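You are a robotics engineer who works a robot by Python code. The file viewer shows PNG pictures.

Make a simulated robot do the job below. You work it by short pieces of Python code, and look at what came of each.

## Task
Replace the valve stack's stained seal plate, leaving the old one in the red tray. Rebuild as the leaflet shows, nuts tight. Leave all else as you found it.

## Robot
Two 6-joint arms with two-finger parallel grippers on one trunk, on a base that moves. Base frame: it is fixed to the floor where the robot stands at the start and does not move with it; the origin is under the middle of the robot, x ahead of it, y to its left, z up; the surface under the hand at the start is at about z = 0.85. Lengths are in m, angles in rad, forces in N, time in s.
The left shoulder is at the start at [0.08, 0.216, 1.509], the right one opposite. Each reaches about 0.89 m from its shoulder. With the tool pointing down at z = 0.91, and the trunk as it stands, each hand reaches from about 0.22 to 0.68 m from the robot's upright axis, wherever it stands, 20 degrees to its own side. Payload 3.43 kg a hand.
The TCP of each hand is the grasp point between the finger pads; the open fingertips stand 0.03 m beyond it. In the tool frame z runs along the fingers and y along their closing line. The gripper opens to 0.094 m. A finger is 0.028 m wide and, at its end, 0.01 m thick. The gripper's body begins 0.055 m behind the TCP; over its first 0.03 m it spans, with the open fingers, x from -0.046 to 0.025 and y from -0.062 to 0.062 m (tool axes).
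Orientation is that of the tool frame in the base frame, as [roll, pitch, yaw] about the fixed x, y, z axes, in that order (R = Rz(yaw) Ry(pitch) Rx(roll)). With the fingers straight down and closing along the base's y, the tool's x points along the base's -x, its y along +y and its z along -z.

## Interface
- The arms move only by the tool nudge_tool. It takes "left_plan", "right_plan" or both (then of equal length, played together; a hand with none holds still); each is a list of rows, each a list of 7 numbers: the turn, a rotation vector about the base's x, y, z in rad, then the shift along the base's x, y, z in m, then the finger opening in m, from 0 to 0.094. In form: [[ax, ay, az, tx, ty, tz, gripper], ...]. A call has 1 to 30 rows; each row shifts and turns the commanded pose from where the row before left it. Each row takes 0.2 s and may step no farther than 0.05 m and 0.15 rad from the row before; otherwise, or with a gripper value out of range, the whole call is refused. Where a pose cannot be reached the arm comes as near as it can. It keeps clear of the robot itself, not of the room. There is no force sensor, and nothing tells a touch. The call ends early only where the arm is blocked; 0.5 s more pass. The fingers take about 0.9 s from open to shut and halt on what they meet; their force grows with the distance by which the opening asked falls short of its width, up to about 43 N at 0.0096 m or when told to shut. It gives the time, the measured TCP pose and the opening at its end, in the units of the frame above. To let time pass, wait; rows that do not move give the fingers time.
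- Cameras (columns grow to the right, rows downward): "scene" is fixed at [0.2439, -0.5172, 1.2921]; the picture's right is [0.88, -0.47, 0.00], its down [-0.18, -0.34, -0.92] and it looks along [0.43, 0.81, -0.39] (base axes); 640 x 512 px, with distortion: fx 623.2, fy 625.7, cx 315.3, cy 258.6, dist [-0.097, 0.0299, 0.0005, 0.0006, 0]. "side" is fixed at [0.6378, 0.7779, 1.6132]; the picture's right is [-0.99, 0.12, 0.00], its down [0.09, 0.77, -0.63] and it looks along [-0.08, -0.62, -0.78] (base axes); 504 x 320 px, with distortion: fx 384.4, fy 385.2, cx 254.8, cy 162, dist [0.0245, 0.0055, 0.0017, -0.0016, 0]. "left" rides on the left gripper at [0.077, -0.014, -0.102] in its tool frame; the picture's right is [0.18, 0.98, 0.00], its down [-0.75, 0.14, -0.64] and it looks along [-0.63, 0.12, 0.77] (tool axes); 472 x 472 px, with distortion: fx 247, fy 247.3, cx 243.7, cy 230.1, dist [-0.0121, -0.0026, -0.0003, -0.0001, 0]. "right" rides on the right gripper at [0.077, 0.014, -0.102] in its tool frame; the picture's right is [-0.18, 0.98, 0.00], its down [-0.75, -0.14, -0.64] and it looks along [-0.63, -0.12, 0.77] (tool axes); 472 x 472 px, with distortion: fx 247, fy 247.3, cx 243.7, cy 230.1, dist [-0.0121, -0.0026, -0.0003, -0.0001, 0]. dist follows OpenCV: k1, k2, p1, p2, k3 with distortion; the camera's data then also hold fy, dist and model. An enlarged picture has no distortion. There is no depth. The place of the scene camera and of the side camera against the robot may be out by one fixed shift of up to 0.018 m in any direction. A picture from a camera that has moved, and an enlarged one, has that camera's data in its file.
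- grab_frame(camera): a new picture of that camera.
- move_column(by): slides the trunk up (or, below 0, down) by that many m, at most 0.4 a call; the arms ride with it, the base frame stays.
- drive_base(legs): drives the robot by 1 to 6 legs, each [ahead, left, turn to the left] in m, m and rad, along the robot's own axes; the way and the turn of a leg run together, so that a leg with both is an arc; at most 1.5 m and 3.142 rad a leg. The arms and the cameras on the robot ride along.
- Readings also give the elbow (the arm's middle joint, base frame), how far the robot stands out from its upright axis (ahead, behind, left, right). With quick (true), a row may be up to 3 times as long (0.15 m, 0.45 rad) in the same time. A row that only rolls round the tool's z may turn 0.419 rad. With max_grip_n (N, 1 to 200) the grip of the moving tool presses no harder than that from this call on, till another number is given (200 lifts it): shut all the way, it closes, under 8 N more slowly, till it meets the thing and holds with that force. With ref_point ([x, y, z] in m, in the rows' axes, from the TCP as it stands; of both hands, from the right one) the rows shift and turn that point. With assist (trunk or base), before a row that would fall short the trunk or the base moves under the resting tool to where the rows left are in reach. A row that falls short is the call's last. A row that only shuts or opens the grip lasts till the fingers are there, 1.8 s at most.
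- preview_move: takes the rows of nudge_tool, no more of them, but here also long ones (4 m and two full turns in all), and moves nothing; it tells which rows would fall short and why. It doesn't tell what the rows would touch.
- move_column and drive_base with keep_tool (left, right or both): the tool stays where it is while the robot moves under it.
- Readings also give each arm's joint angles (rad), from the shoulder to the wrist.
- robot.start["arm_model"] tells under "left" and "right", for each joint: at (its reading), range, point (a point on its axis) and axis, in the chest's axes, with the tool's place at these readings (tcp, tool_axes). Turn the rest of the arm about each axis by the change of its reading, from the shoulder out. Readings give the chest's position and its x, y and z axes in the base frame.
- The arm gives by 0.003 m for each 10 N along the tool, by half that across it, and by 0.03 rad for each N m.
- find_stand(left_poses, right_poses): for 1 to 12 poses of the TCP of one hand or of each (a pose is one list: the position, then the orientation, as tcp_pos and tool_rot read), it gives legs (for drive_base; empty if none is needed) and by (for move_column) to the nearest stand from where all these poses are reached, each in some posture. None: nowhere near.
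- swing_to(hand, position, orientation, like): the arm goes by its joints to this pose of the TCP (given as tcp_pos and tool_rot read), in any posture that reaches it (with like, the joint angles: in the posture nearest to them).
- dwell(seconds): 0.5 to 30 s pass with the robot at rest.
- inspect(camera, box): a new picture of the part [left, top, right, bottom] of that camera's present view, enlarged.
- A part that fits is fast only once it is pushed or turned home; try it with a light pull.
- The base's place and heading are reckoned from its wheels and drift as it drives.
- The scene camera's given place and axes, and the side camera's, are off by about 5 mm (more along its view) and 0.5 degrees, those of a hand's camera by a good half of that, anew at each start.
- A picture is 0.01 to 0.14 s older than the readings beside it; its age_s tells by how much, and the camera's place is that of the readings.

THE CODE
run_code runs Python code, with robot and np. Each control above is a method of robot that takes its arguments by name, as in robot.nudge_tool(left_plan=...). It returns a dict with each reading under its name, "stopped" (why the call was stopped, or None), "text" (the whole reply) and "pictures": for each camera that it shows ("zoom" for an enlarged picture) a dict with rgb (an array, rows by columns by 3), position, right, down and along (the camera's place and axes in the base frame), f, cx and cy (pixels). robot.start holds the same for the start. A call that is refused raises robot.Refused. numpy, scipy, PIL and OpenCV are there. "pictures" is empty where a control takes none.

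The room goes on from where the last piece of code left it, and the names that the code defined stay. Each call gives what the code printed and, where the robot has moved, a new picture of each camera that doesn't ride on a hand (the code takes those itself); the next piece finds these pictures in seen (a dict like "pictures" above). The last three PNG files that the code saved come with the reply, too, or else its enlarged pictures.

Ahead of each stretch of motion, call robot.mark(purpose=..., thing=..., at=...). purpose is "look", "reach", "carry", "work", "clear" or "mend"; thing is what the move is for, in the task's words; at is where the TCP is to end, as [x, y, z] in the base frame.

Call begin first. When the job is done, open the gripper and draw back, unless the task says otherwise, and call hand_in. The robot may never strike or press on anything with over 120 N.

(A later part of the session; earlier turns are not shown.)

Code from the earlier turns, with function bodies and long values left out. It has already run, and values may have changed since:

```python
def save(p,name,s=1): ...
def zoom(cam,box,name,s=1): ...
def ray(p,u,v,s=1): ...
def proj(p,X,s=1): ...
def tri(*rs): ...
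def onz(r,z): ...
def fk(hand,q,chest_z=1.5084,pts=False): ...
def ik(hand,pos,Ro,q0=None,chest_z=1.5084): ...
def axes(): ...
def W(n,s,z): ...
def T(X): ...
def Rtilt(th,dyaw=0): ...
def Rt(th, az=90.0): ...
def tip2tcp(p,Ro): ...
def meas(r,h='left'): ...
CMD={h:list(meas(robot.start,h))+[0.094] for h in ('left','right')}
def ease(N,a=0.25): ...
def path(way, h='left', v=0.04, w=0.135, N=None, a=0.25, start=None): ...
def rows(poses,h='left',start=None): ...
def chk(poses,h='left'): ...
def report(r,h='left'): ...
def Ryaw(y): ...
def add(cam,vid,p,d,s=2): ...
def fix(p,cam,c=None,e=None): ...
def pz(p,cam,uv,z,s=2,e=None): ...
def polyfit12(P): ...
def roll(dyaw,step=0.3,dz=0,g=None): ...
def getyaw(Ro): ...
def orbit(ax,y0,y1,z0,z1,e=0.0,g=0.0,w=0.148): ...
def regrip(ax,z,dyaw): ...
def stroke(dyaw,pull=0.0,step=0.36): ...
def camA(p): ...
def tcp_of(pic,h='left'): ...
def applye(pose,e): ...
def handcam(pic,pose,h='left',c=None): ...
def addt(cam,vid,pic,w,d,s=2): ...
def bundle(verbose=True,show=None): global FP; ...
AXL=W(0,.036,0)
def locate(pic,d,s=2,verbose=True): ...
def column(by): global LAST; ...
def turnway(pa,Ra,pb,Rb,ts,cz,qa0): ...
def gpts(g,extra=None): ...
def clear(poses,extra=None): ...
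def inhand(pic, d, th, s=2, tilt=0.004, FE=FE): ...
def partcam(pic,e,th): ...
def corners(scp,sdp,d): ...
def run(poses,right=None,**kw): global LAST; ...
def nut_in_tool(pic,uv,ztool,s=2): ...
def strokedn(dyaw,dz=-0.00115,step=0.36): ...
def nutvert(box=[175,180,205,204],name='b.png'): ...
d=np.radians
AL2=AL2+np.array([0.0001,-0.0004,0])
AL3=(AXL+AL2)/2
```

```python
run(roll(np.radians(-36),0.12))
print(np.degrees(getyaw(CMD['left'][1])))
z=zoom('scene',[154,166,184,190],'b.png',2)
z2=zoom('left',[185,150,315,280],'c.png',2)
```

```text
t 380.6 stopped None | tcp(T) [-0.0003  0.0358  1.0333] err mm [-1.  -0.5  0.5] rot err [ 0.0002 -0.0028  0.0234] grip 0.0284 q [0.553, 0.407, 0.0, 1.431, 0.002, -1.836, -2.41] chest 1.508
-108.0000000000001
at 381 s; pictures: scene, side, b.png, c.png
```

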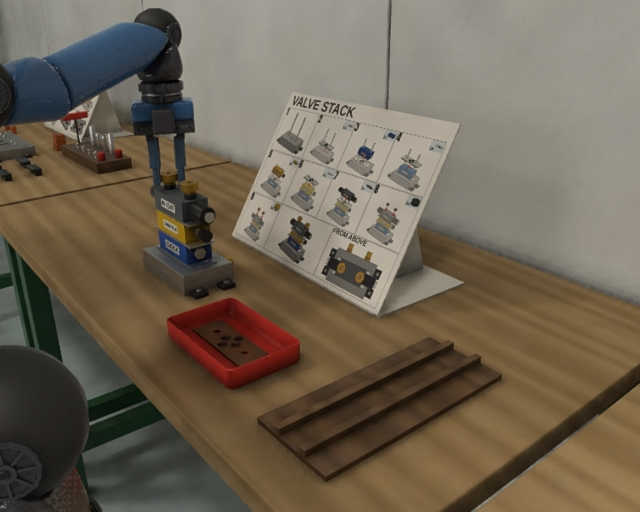

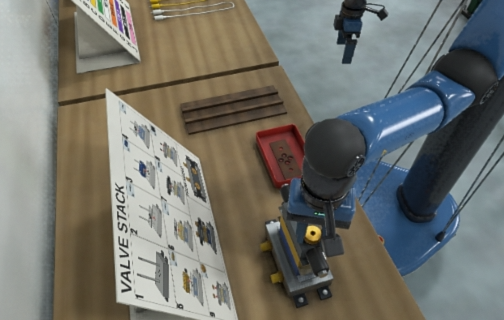

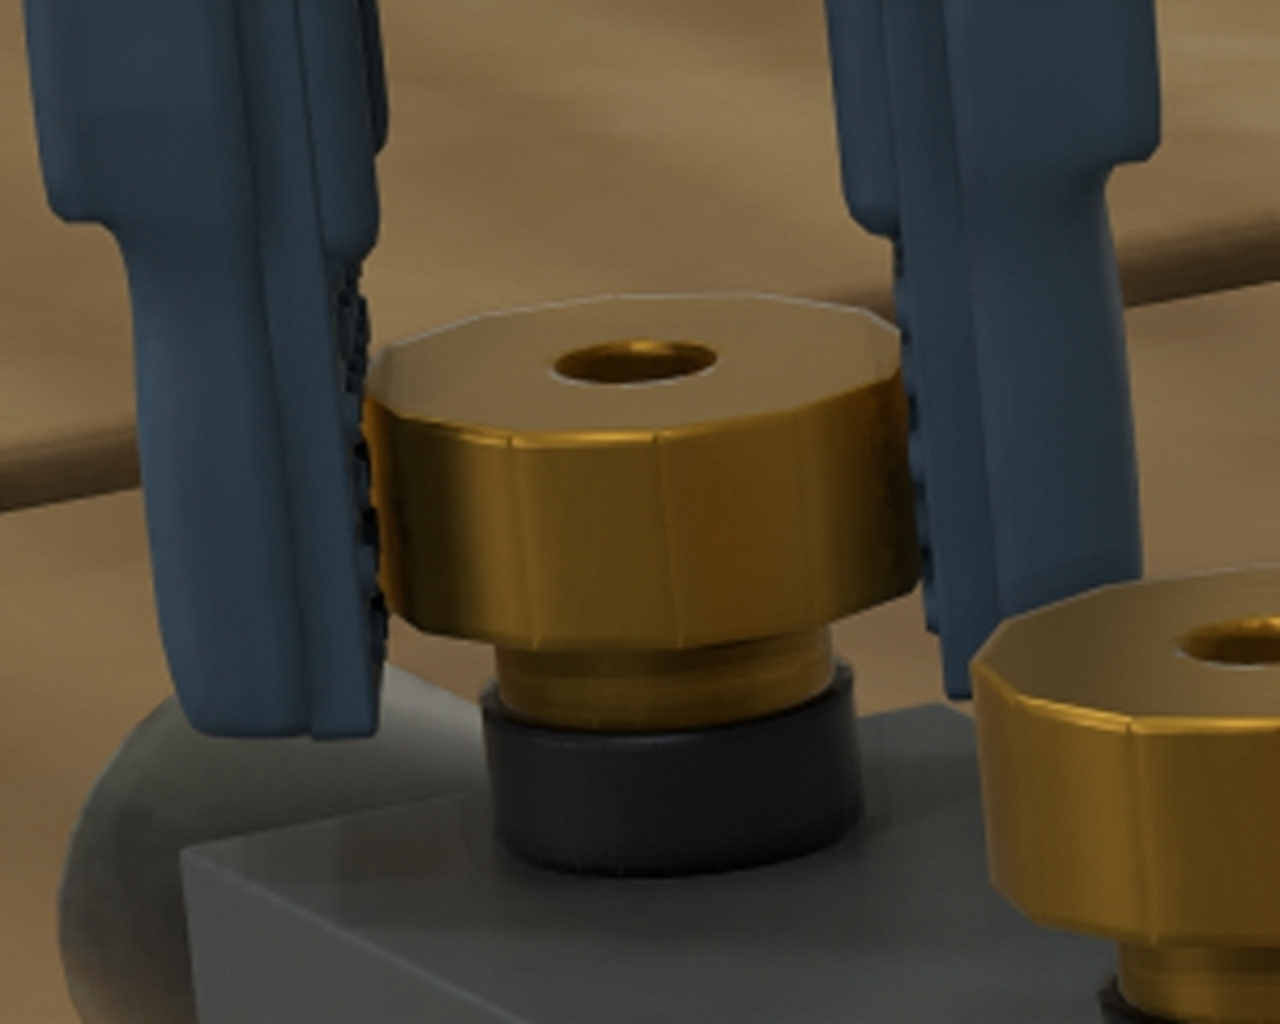

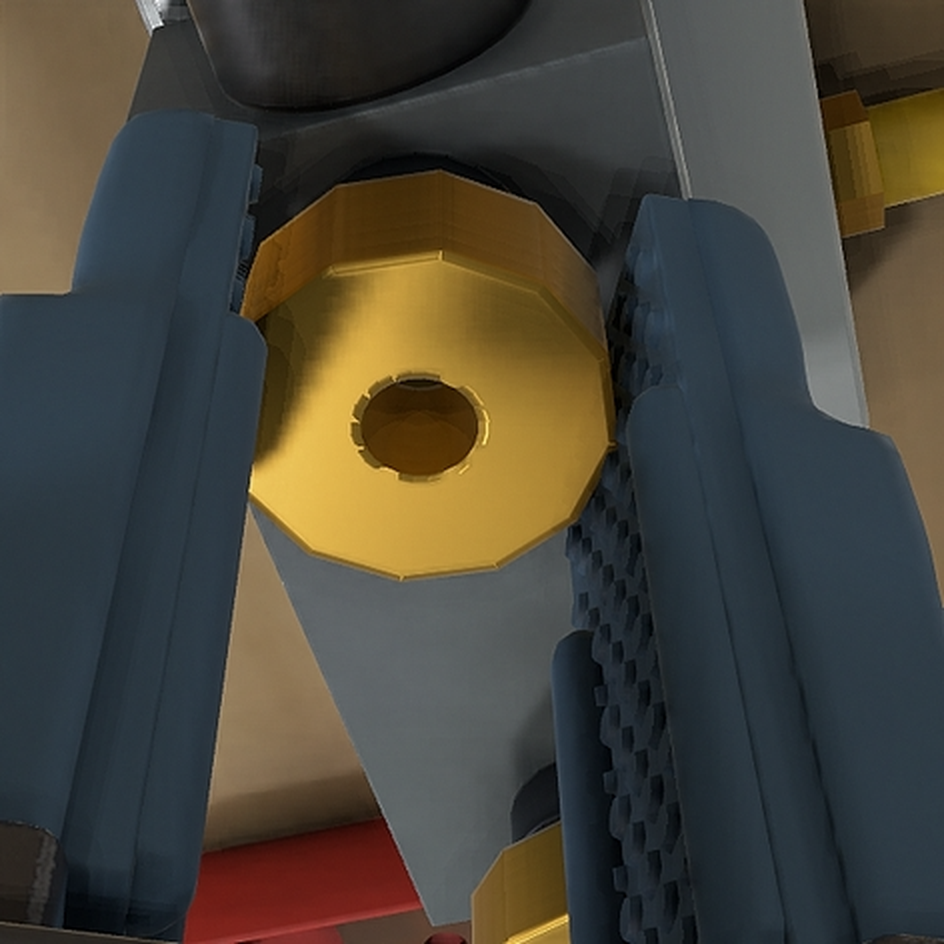

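```python
p,Ro,_=CMD['left']
end=W(-0.14,0.135,1.075)
way=[(np.r_[AL3[:2],1.062],Ryaw(d(-100)),0.05,1.6),(W(-0.05,0.07,1.078),Ryaw(d(-75)),0.08),(end,Ryaw(d(-40)),0.094)]
ps=path(way,start=[p,Ro,0.041],w=0.13,v=0.03,a=0.2)
for q in ps: print(np.round(T(q[0]),4),round(np.degrees(getyaw(q[1])),1),round(q[2],3))
full=[(p,Ro,0.041)]*3+ps
t=robot.preview_move(left_plan=rows(full))['text'];print(t)
if 'every row' in t:
    robot.mark(purpose='clear',thing='valve stack',at=list(map(float,end)))
    run(full)
    z=zoom('scene',[100,160,290,312],'a.png',2)
    z=zoom('scene',[225,80,475,320],'b.png',2)
    z=zoom('side',[225,110,375,320],'c.png',2)
```

```text
[0.0007 0.0363 1.0366] -107.2 0.042
[0.0007 0.0363 1.0476] -104.7 0.045
[0.0007 0.0363 1.0611] -100.5 0.049
[-0.0045  0.0397  1.0682] -93.8 0.057
[-0.0193  0.0494  1.0738] -86.8 0.066
[-0.0378  0.0618  1.0772] -79.9 0.074
[-0.0547  0.0733  1.078 ] -72.9 0.081
[-0.0711  0.0847  1.0779] -66.0 0.084
[-0.0884  0.0971  1.0777] -59.0 0.086
[-0.1065  0.1103  1.0772] -52.0 0.089
[-0.1248  0.1237  1.0762] -45.4 0.092
[-0.1362  0.1321  1.0753] -41.3 0.093
[-0.14   0.135  1.075] -40.0 0.094
left hand would fall short: row 11, 13 (row 11: joint 5 at its end (1 is at the shoulder); short by 0.021 m and 0.122 rad; no clear posture reaches the last pose from here; it does with the base -0.1 m ahead and 0.0 to the left; it does with the tool turned by [0.262, 0.017, 0.0] rad about the base axes; with assist the robot looks for a place from which the rows are in reach)
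at 381 s; pictures: scene, side
```

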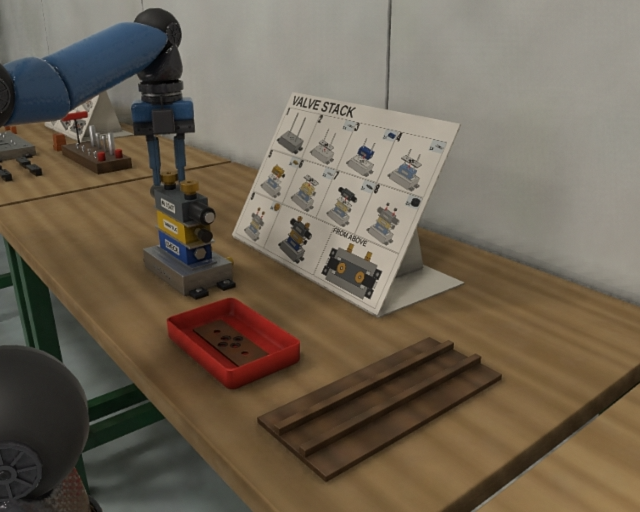

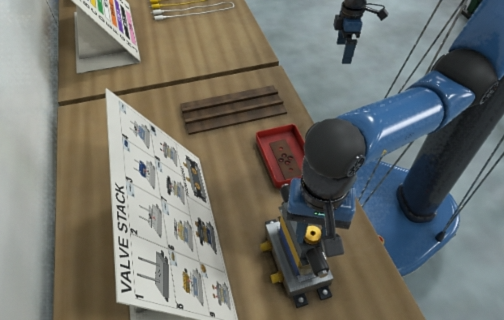

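```python
end=W(-0.16,0.13,1.015)
way=[(np.r_[AL3[:2],1.058],Ryaw(d(-100)),0.05,1.6),(W(-0.06,0.075,1.058),Ryaw(d(-75)),0.08),(end,Ryaw(d(-40)),0.094)]
ps=path(way,start=[p,Ro,0.041],w=0.13,v=0.03,a=0.2)
for q in ps: print(np.round(T(q[0]),4),round(np.degrees(getyaw(q[1])),1),round(q[2],3))
full=[(p,Ro,0.041)]*3+ps
t=robot.preview_move(left_plan=rows(full))['text'];print(t)
if 'every row' in t:
    robot.mark(purpose='clear',thing='valve stack',at=list(map(float,end)))
    run(full)
    z=zoom('scene',[100,160,290,312],'a.png',2)
    z=zoom('scene',[225,80,475,320],'b.png',2)
    z=zoom('side',[225,110,375,320],'c.png',2)
```

```text
[0.0007 0.0363 1.0364] -107.2 0.042
[0.0007 0.0363 1.0471] -104.7 0.045
[0.0007 0.0363 1.0579] -100.5 0.049
[-0.0056  0.0404  1.058 ] -93.8 0.057
[-0.0235  0.0521  1.058 ] -86.8 0.066
[-0.0457  0.0662  1.058 ] -79.9 0.074
[-0.0655  0.0782  1.0578] -72.9 0.081
[-0.0842  0.0891  1.0542] -66.0 0.084
[-0.1036  0.1     1.047 ] -59.0 0.086
[-0.1236  0.111   1.0368] -52.0 0.089
[-0.1436  0.1215  1.0252] -45.4 0.092
[-0.1559  0.1279  1.0176] -41.3 0.093
[-0.16   0.13   1.015] -40.0 0.094
every row is in reach
t 384.6 stopped None | tcp(T) [-0.1619  0.1285  1.0143] err mm [-1.9 -1.5 -0.7] rot err [-0.0027 -0.0042  0.0075] grip 0.0932 q [0.922, 0.148, 0.0, 1.74, 0.005, -1.888, -1.611] chest 1.5073
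at 385 s; pictures: scene, side, a.png, b.png, c.png
```

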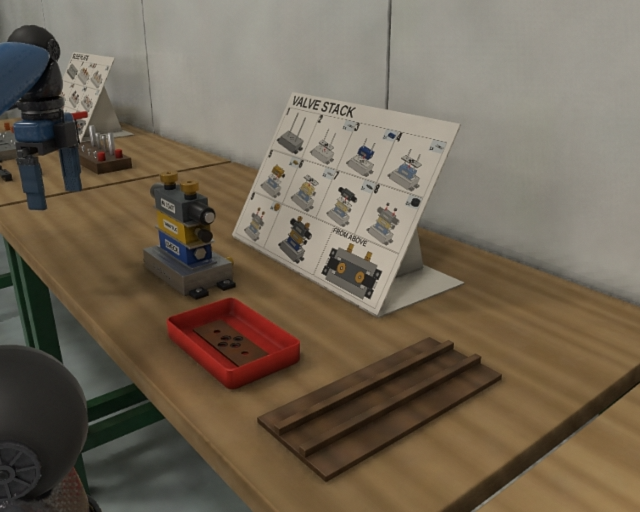

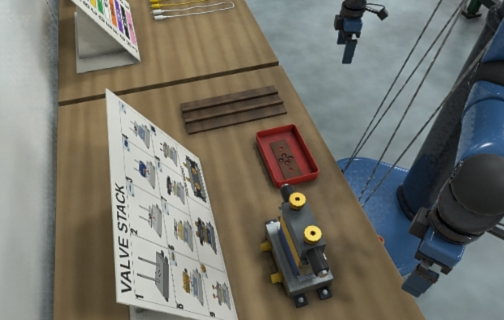

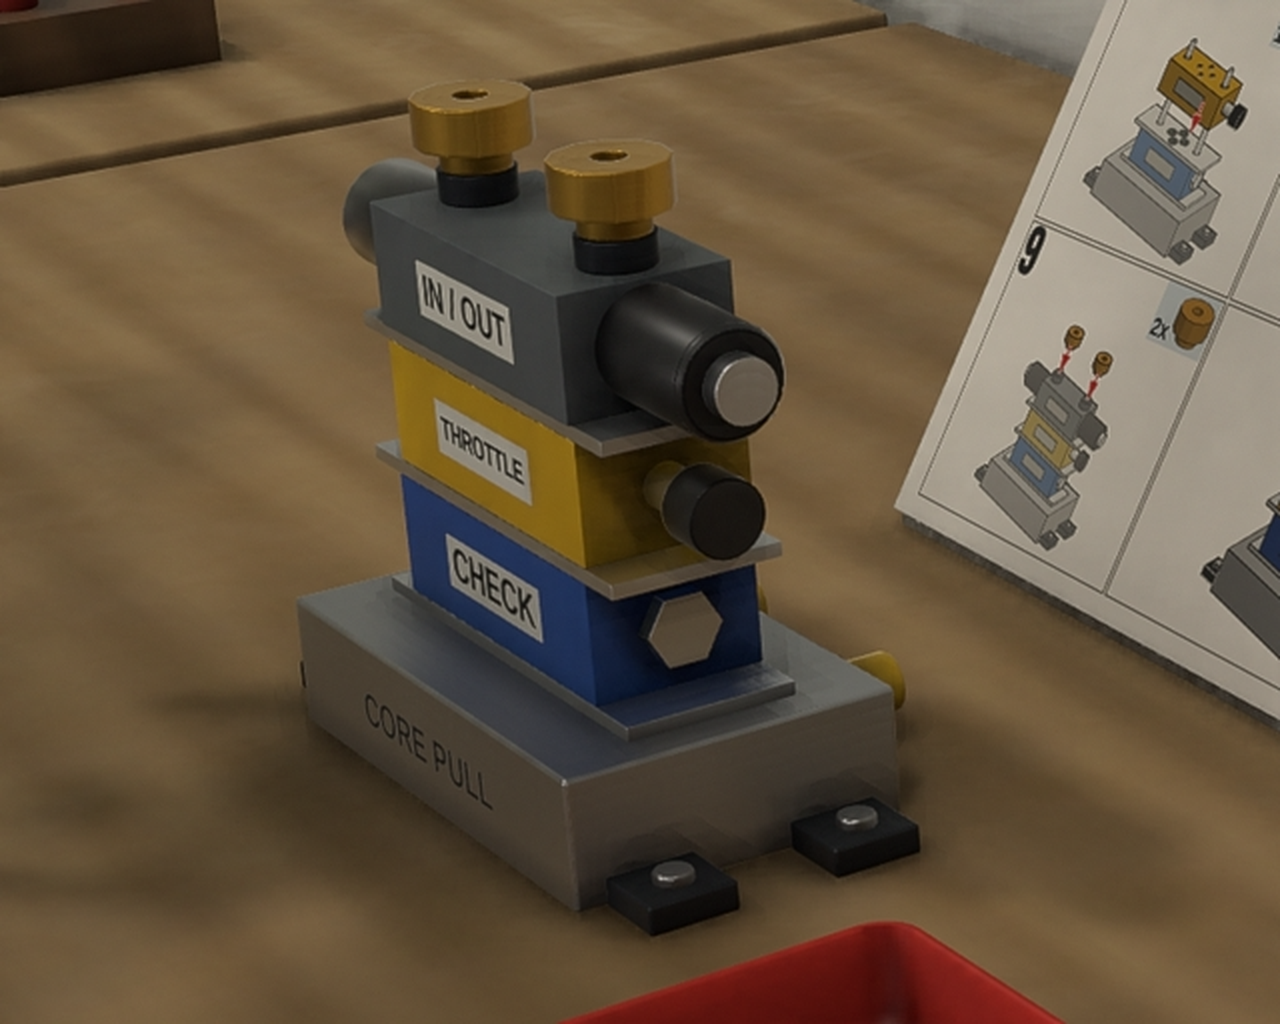

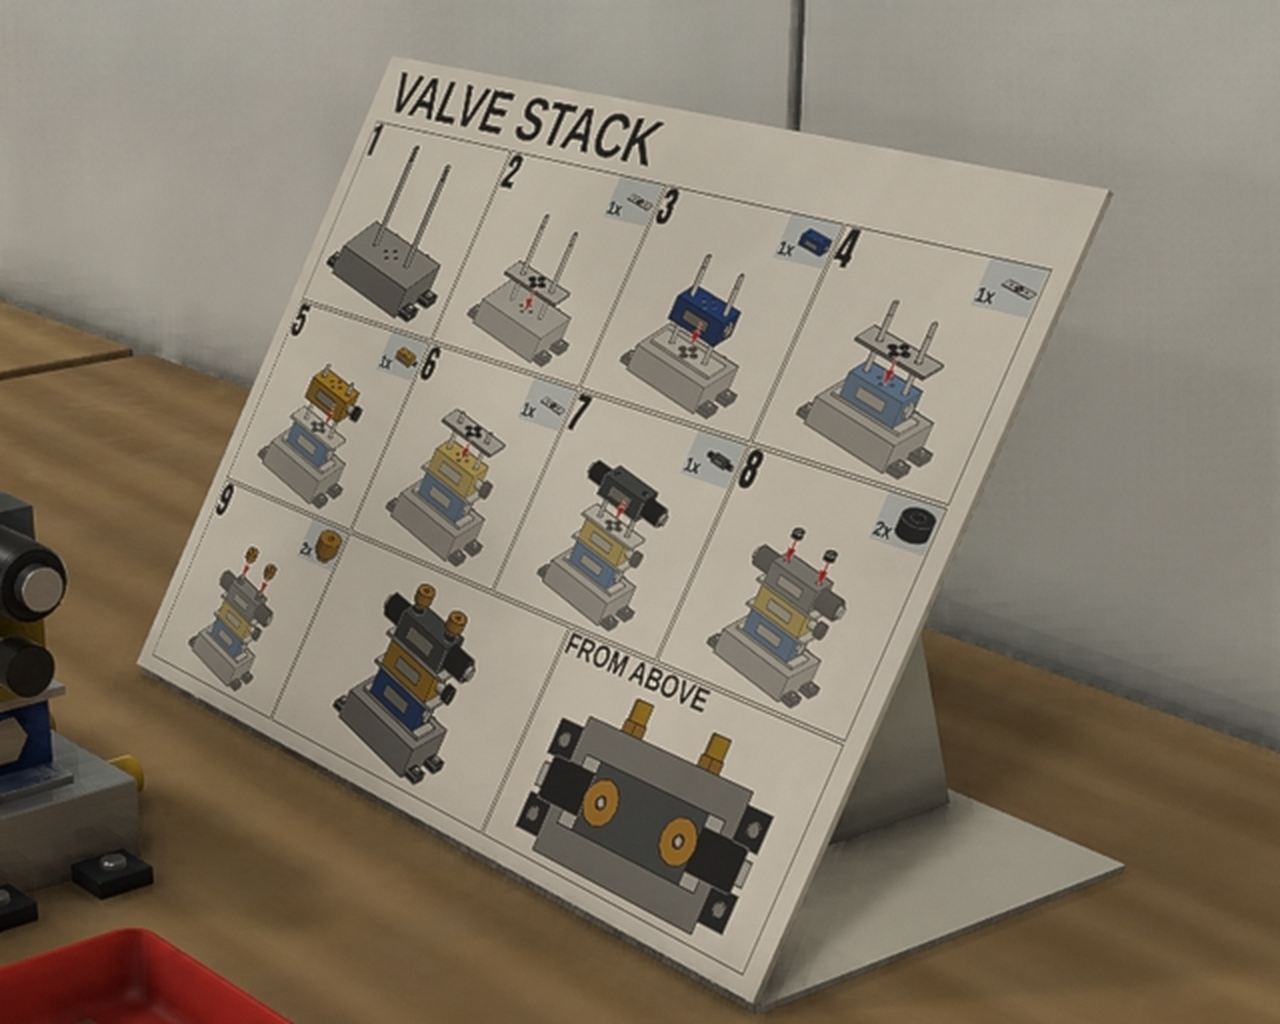

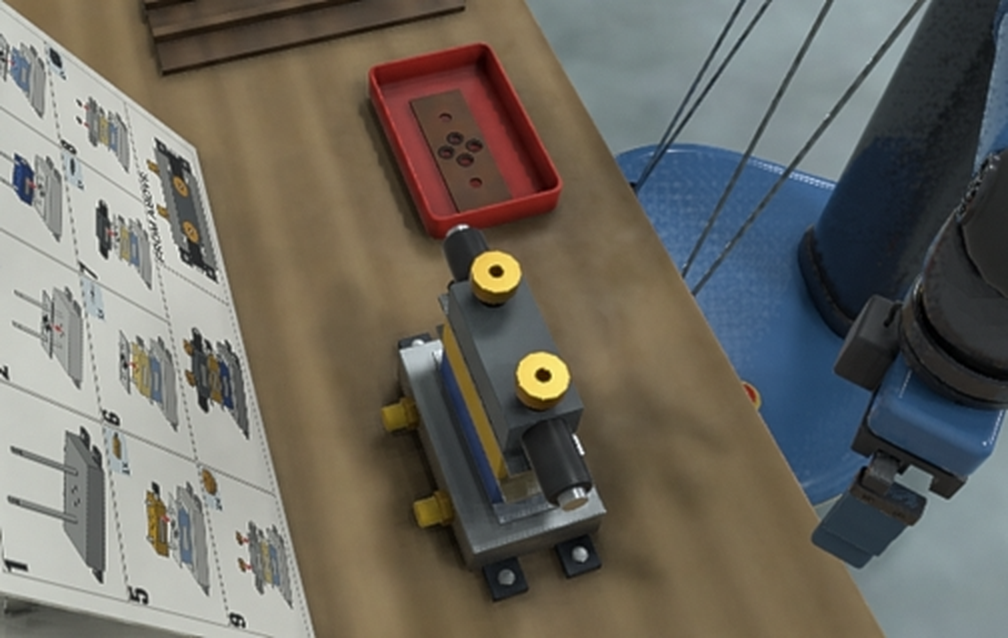

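```python
from PIL import Image
for cam,nm in [('scene','a.png'),('side','b.png')]:
    a=np.asarray(robot.start['pictures'][cam]['rgb']);b=np.asarray(robot.grab_frame(camera=cam)['pictures'][cam]['rgb'])
    df=np.clip(np.abs(a.astype(int)-b.astype(int))*3,0,255).astype(np.uint8)
    Image.fromarray(np.hstack([a,b,df]).astype(np.uint8)).save(nm)
z=zoom('scene',[125,140,215,212],'c.png',2)
```

```text
at 385 s; pictures: a.png, b.png, c.png
```

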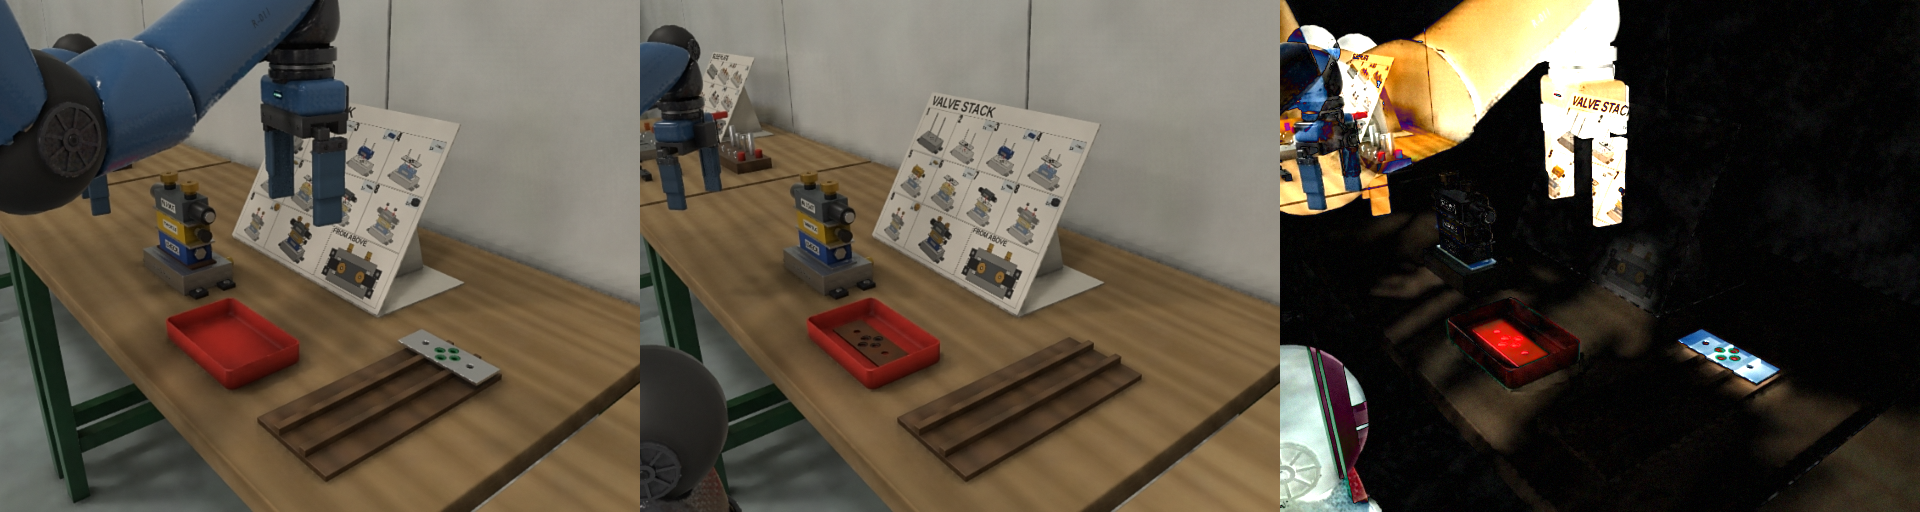

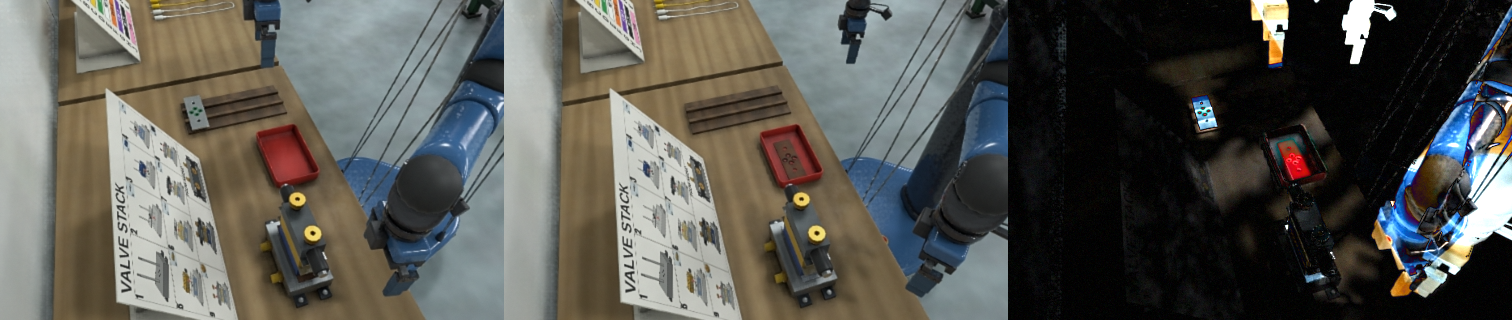

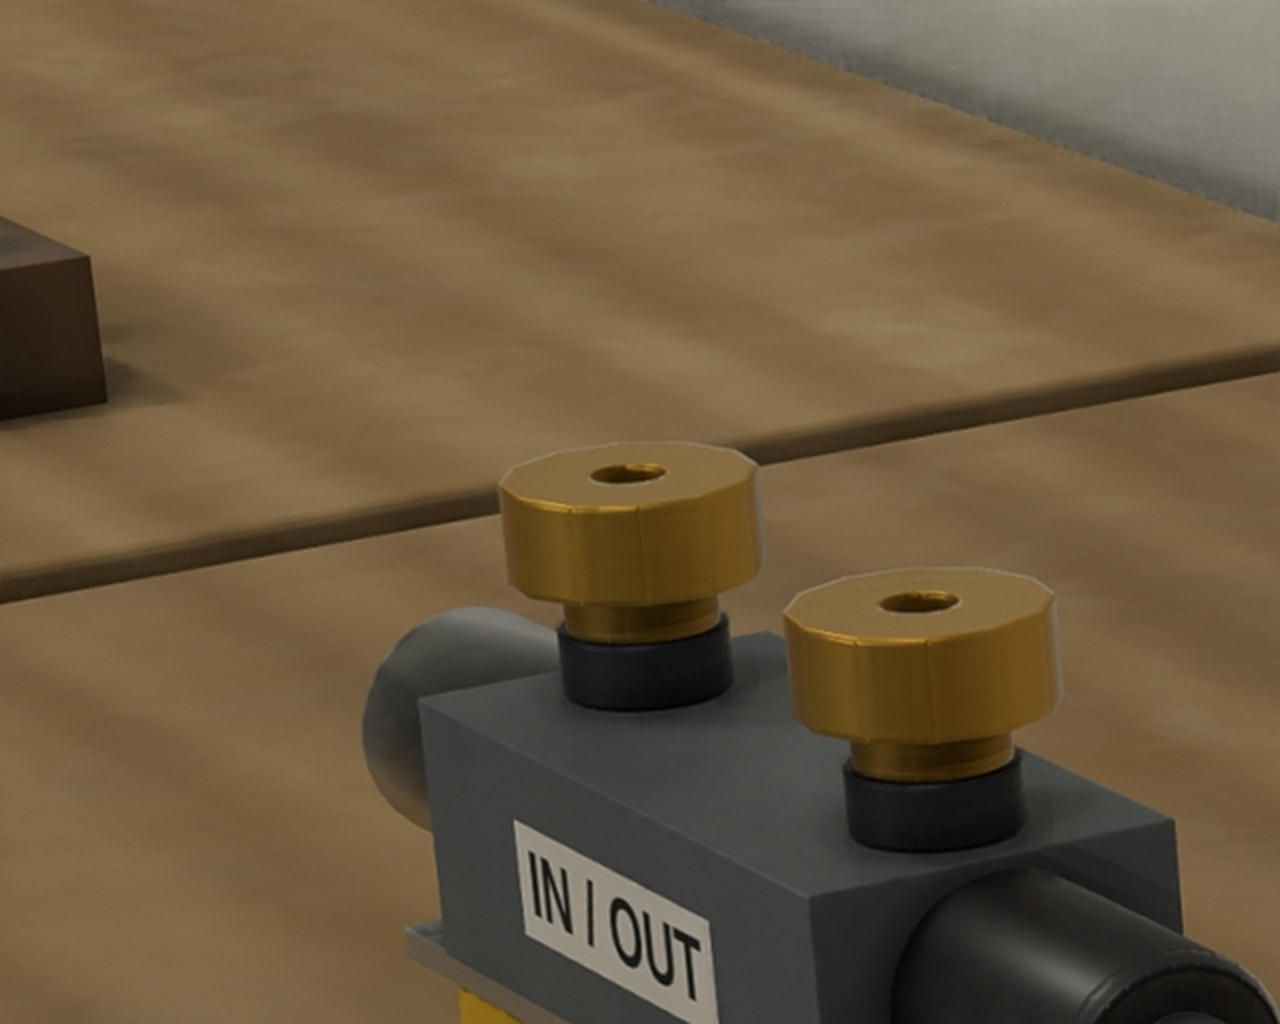

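Request:
hand_in()

```text
Handed in.
```

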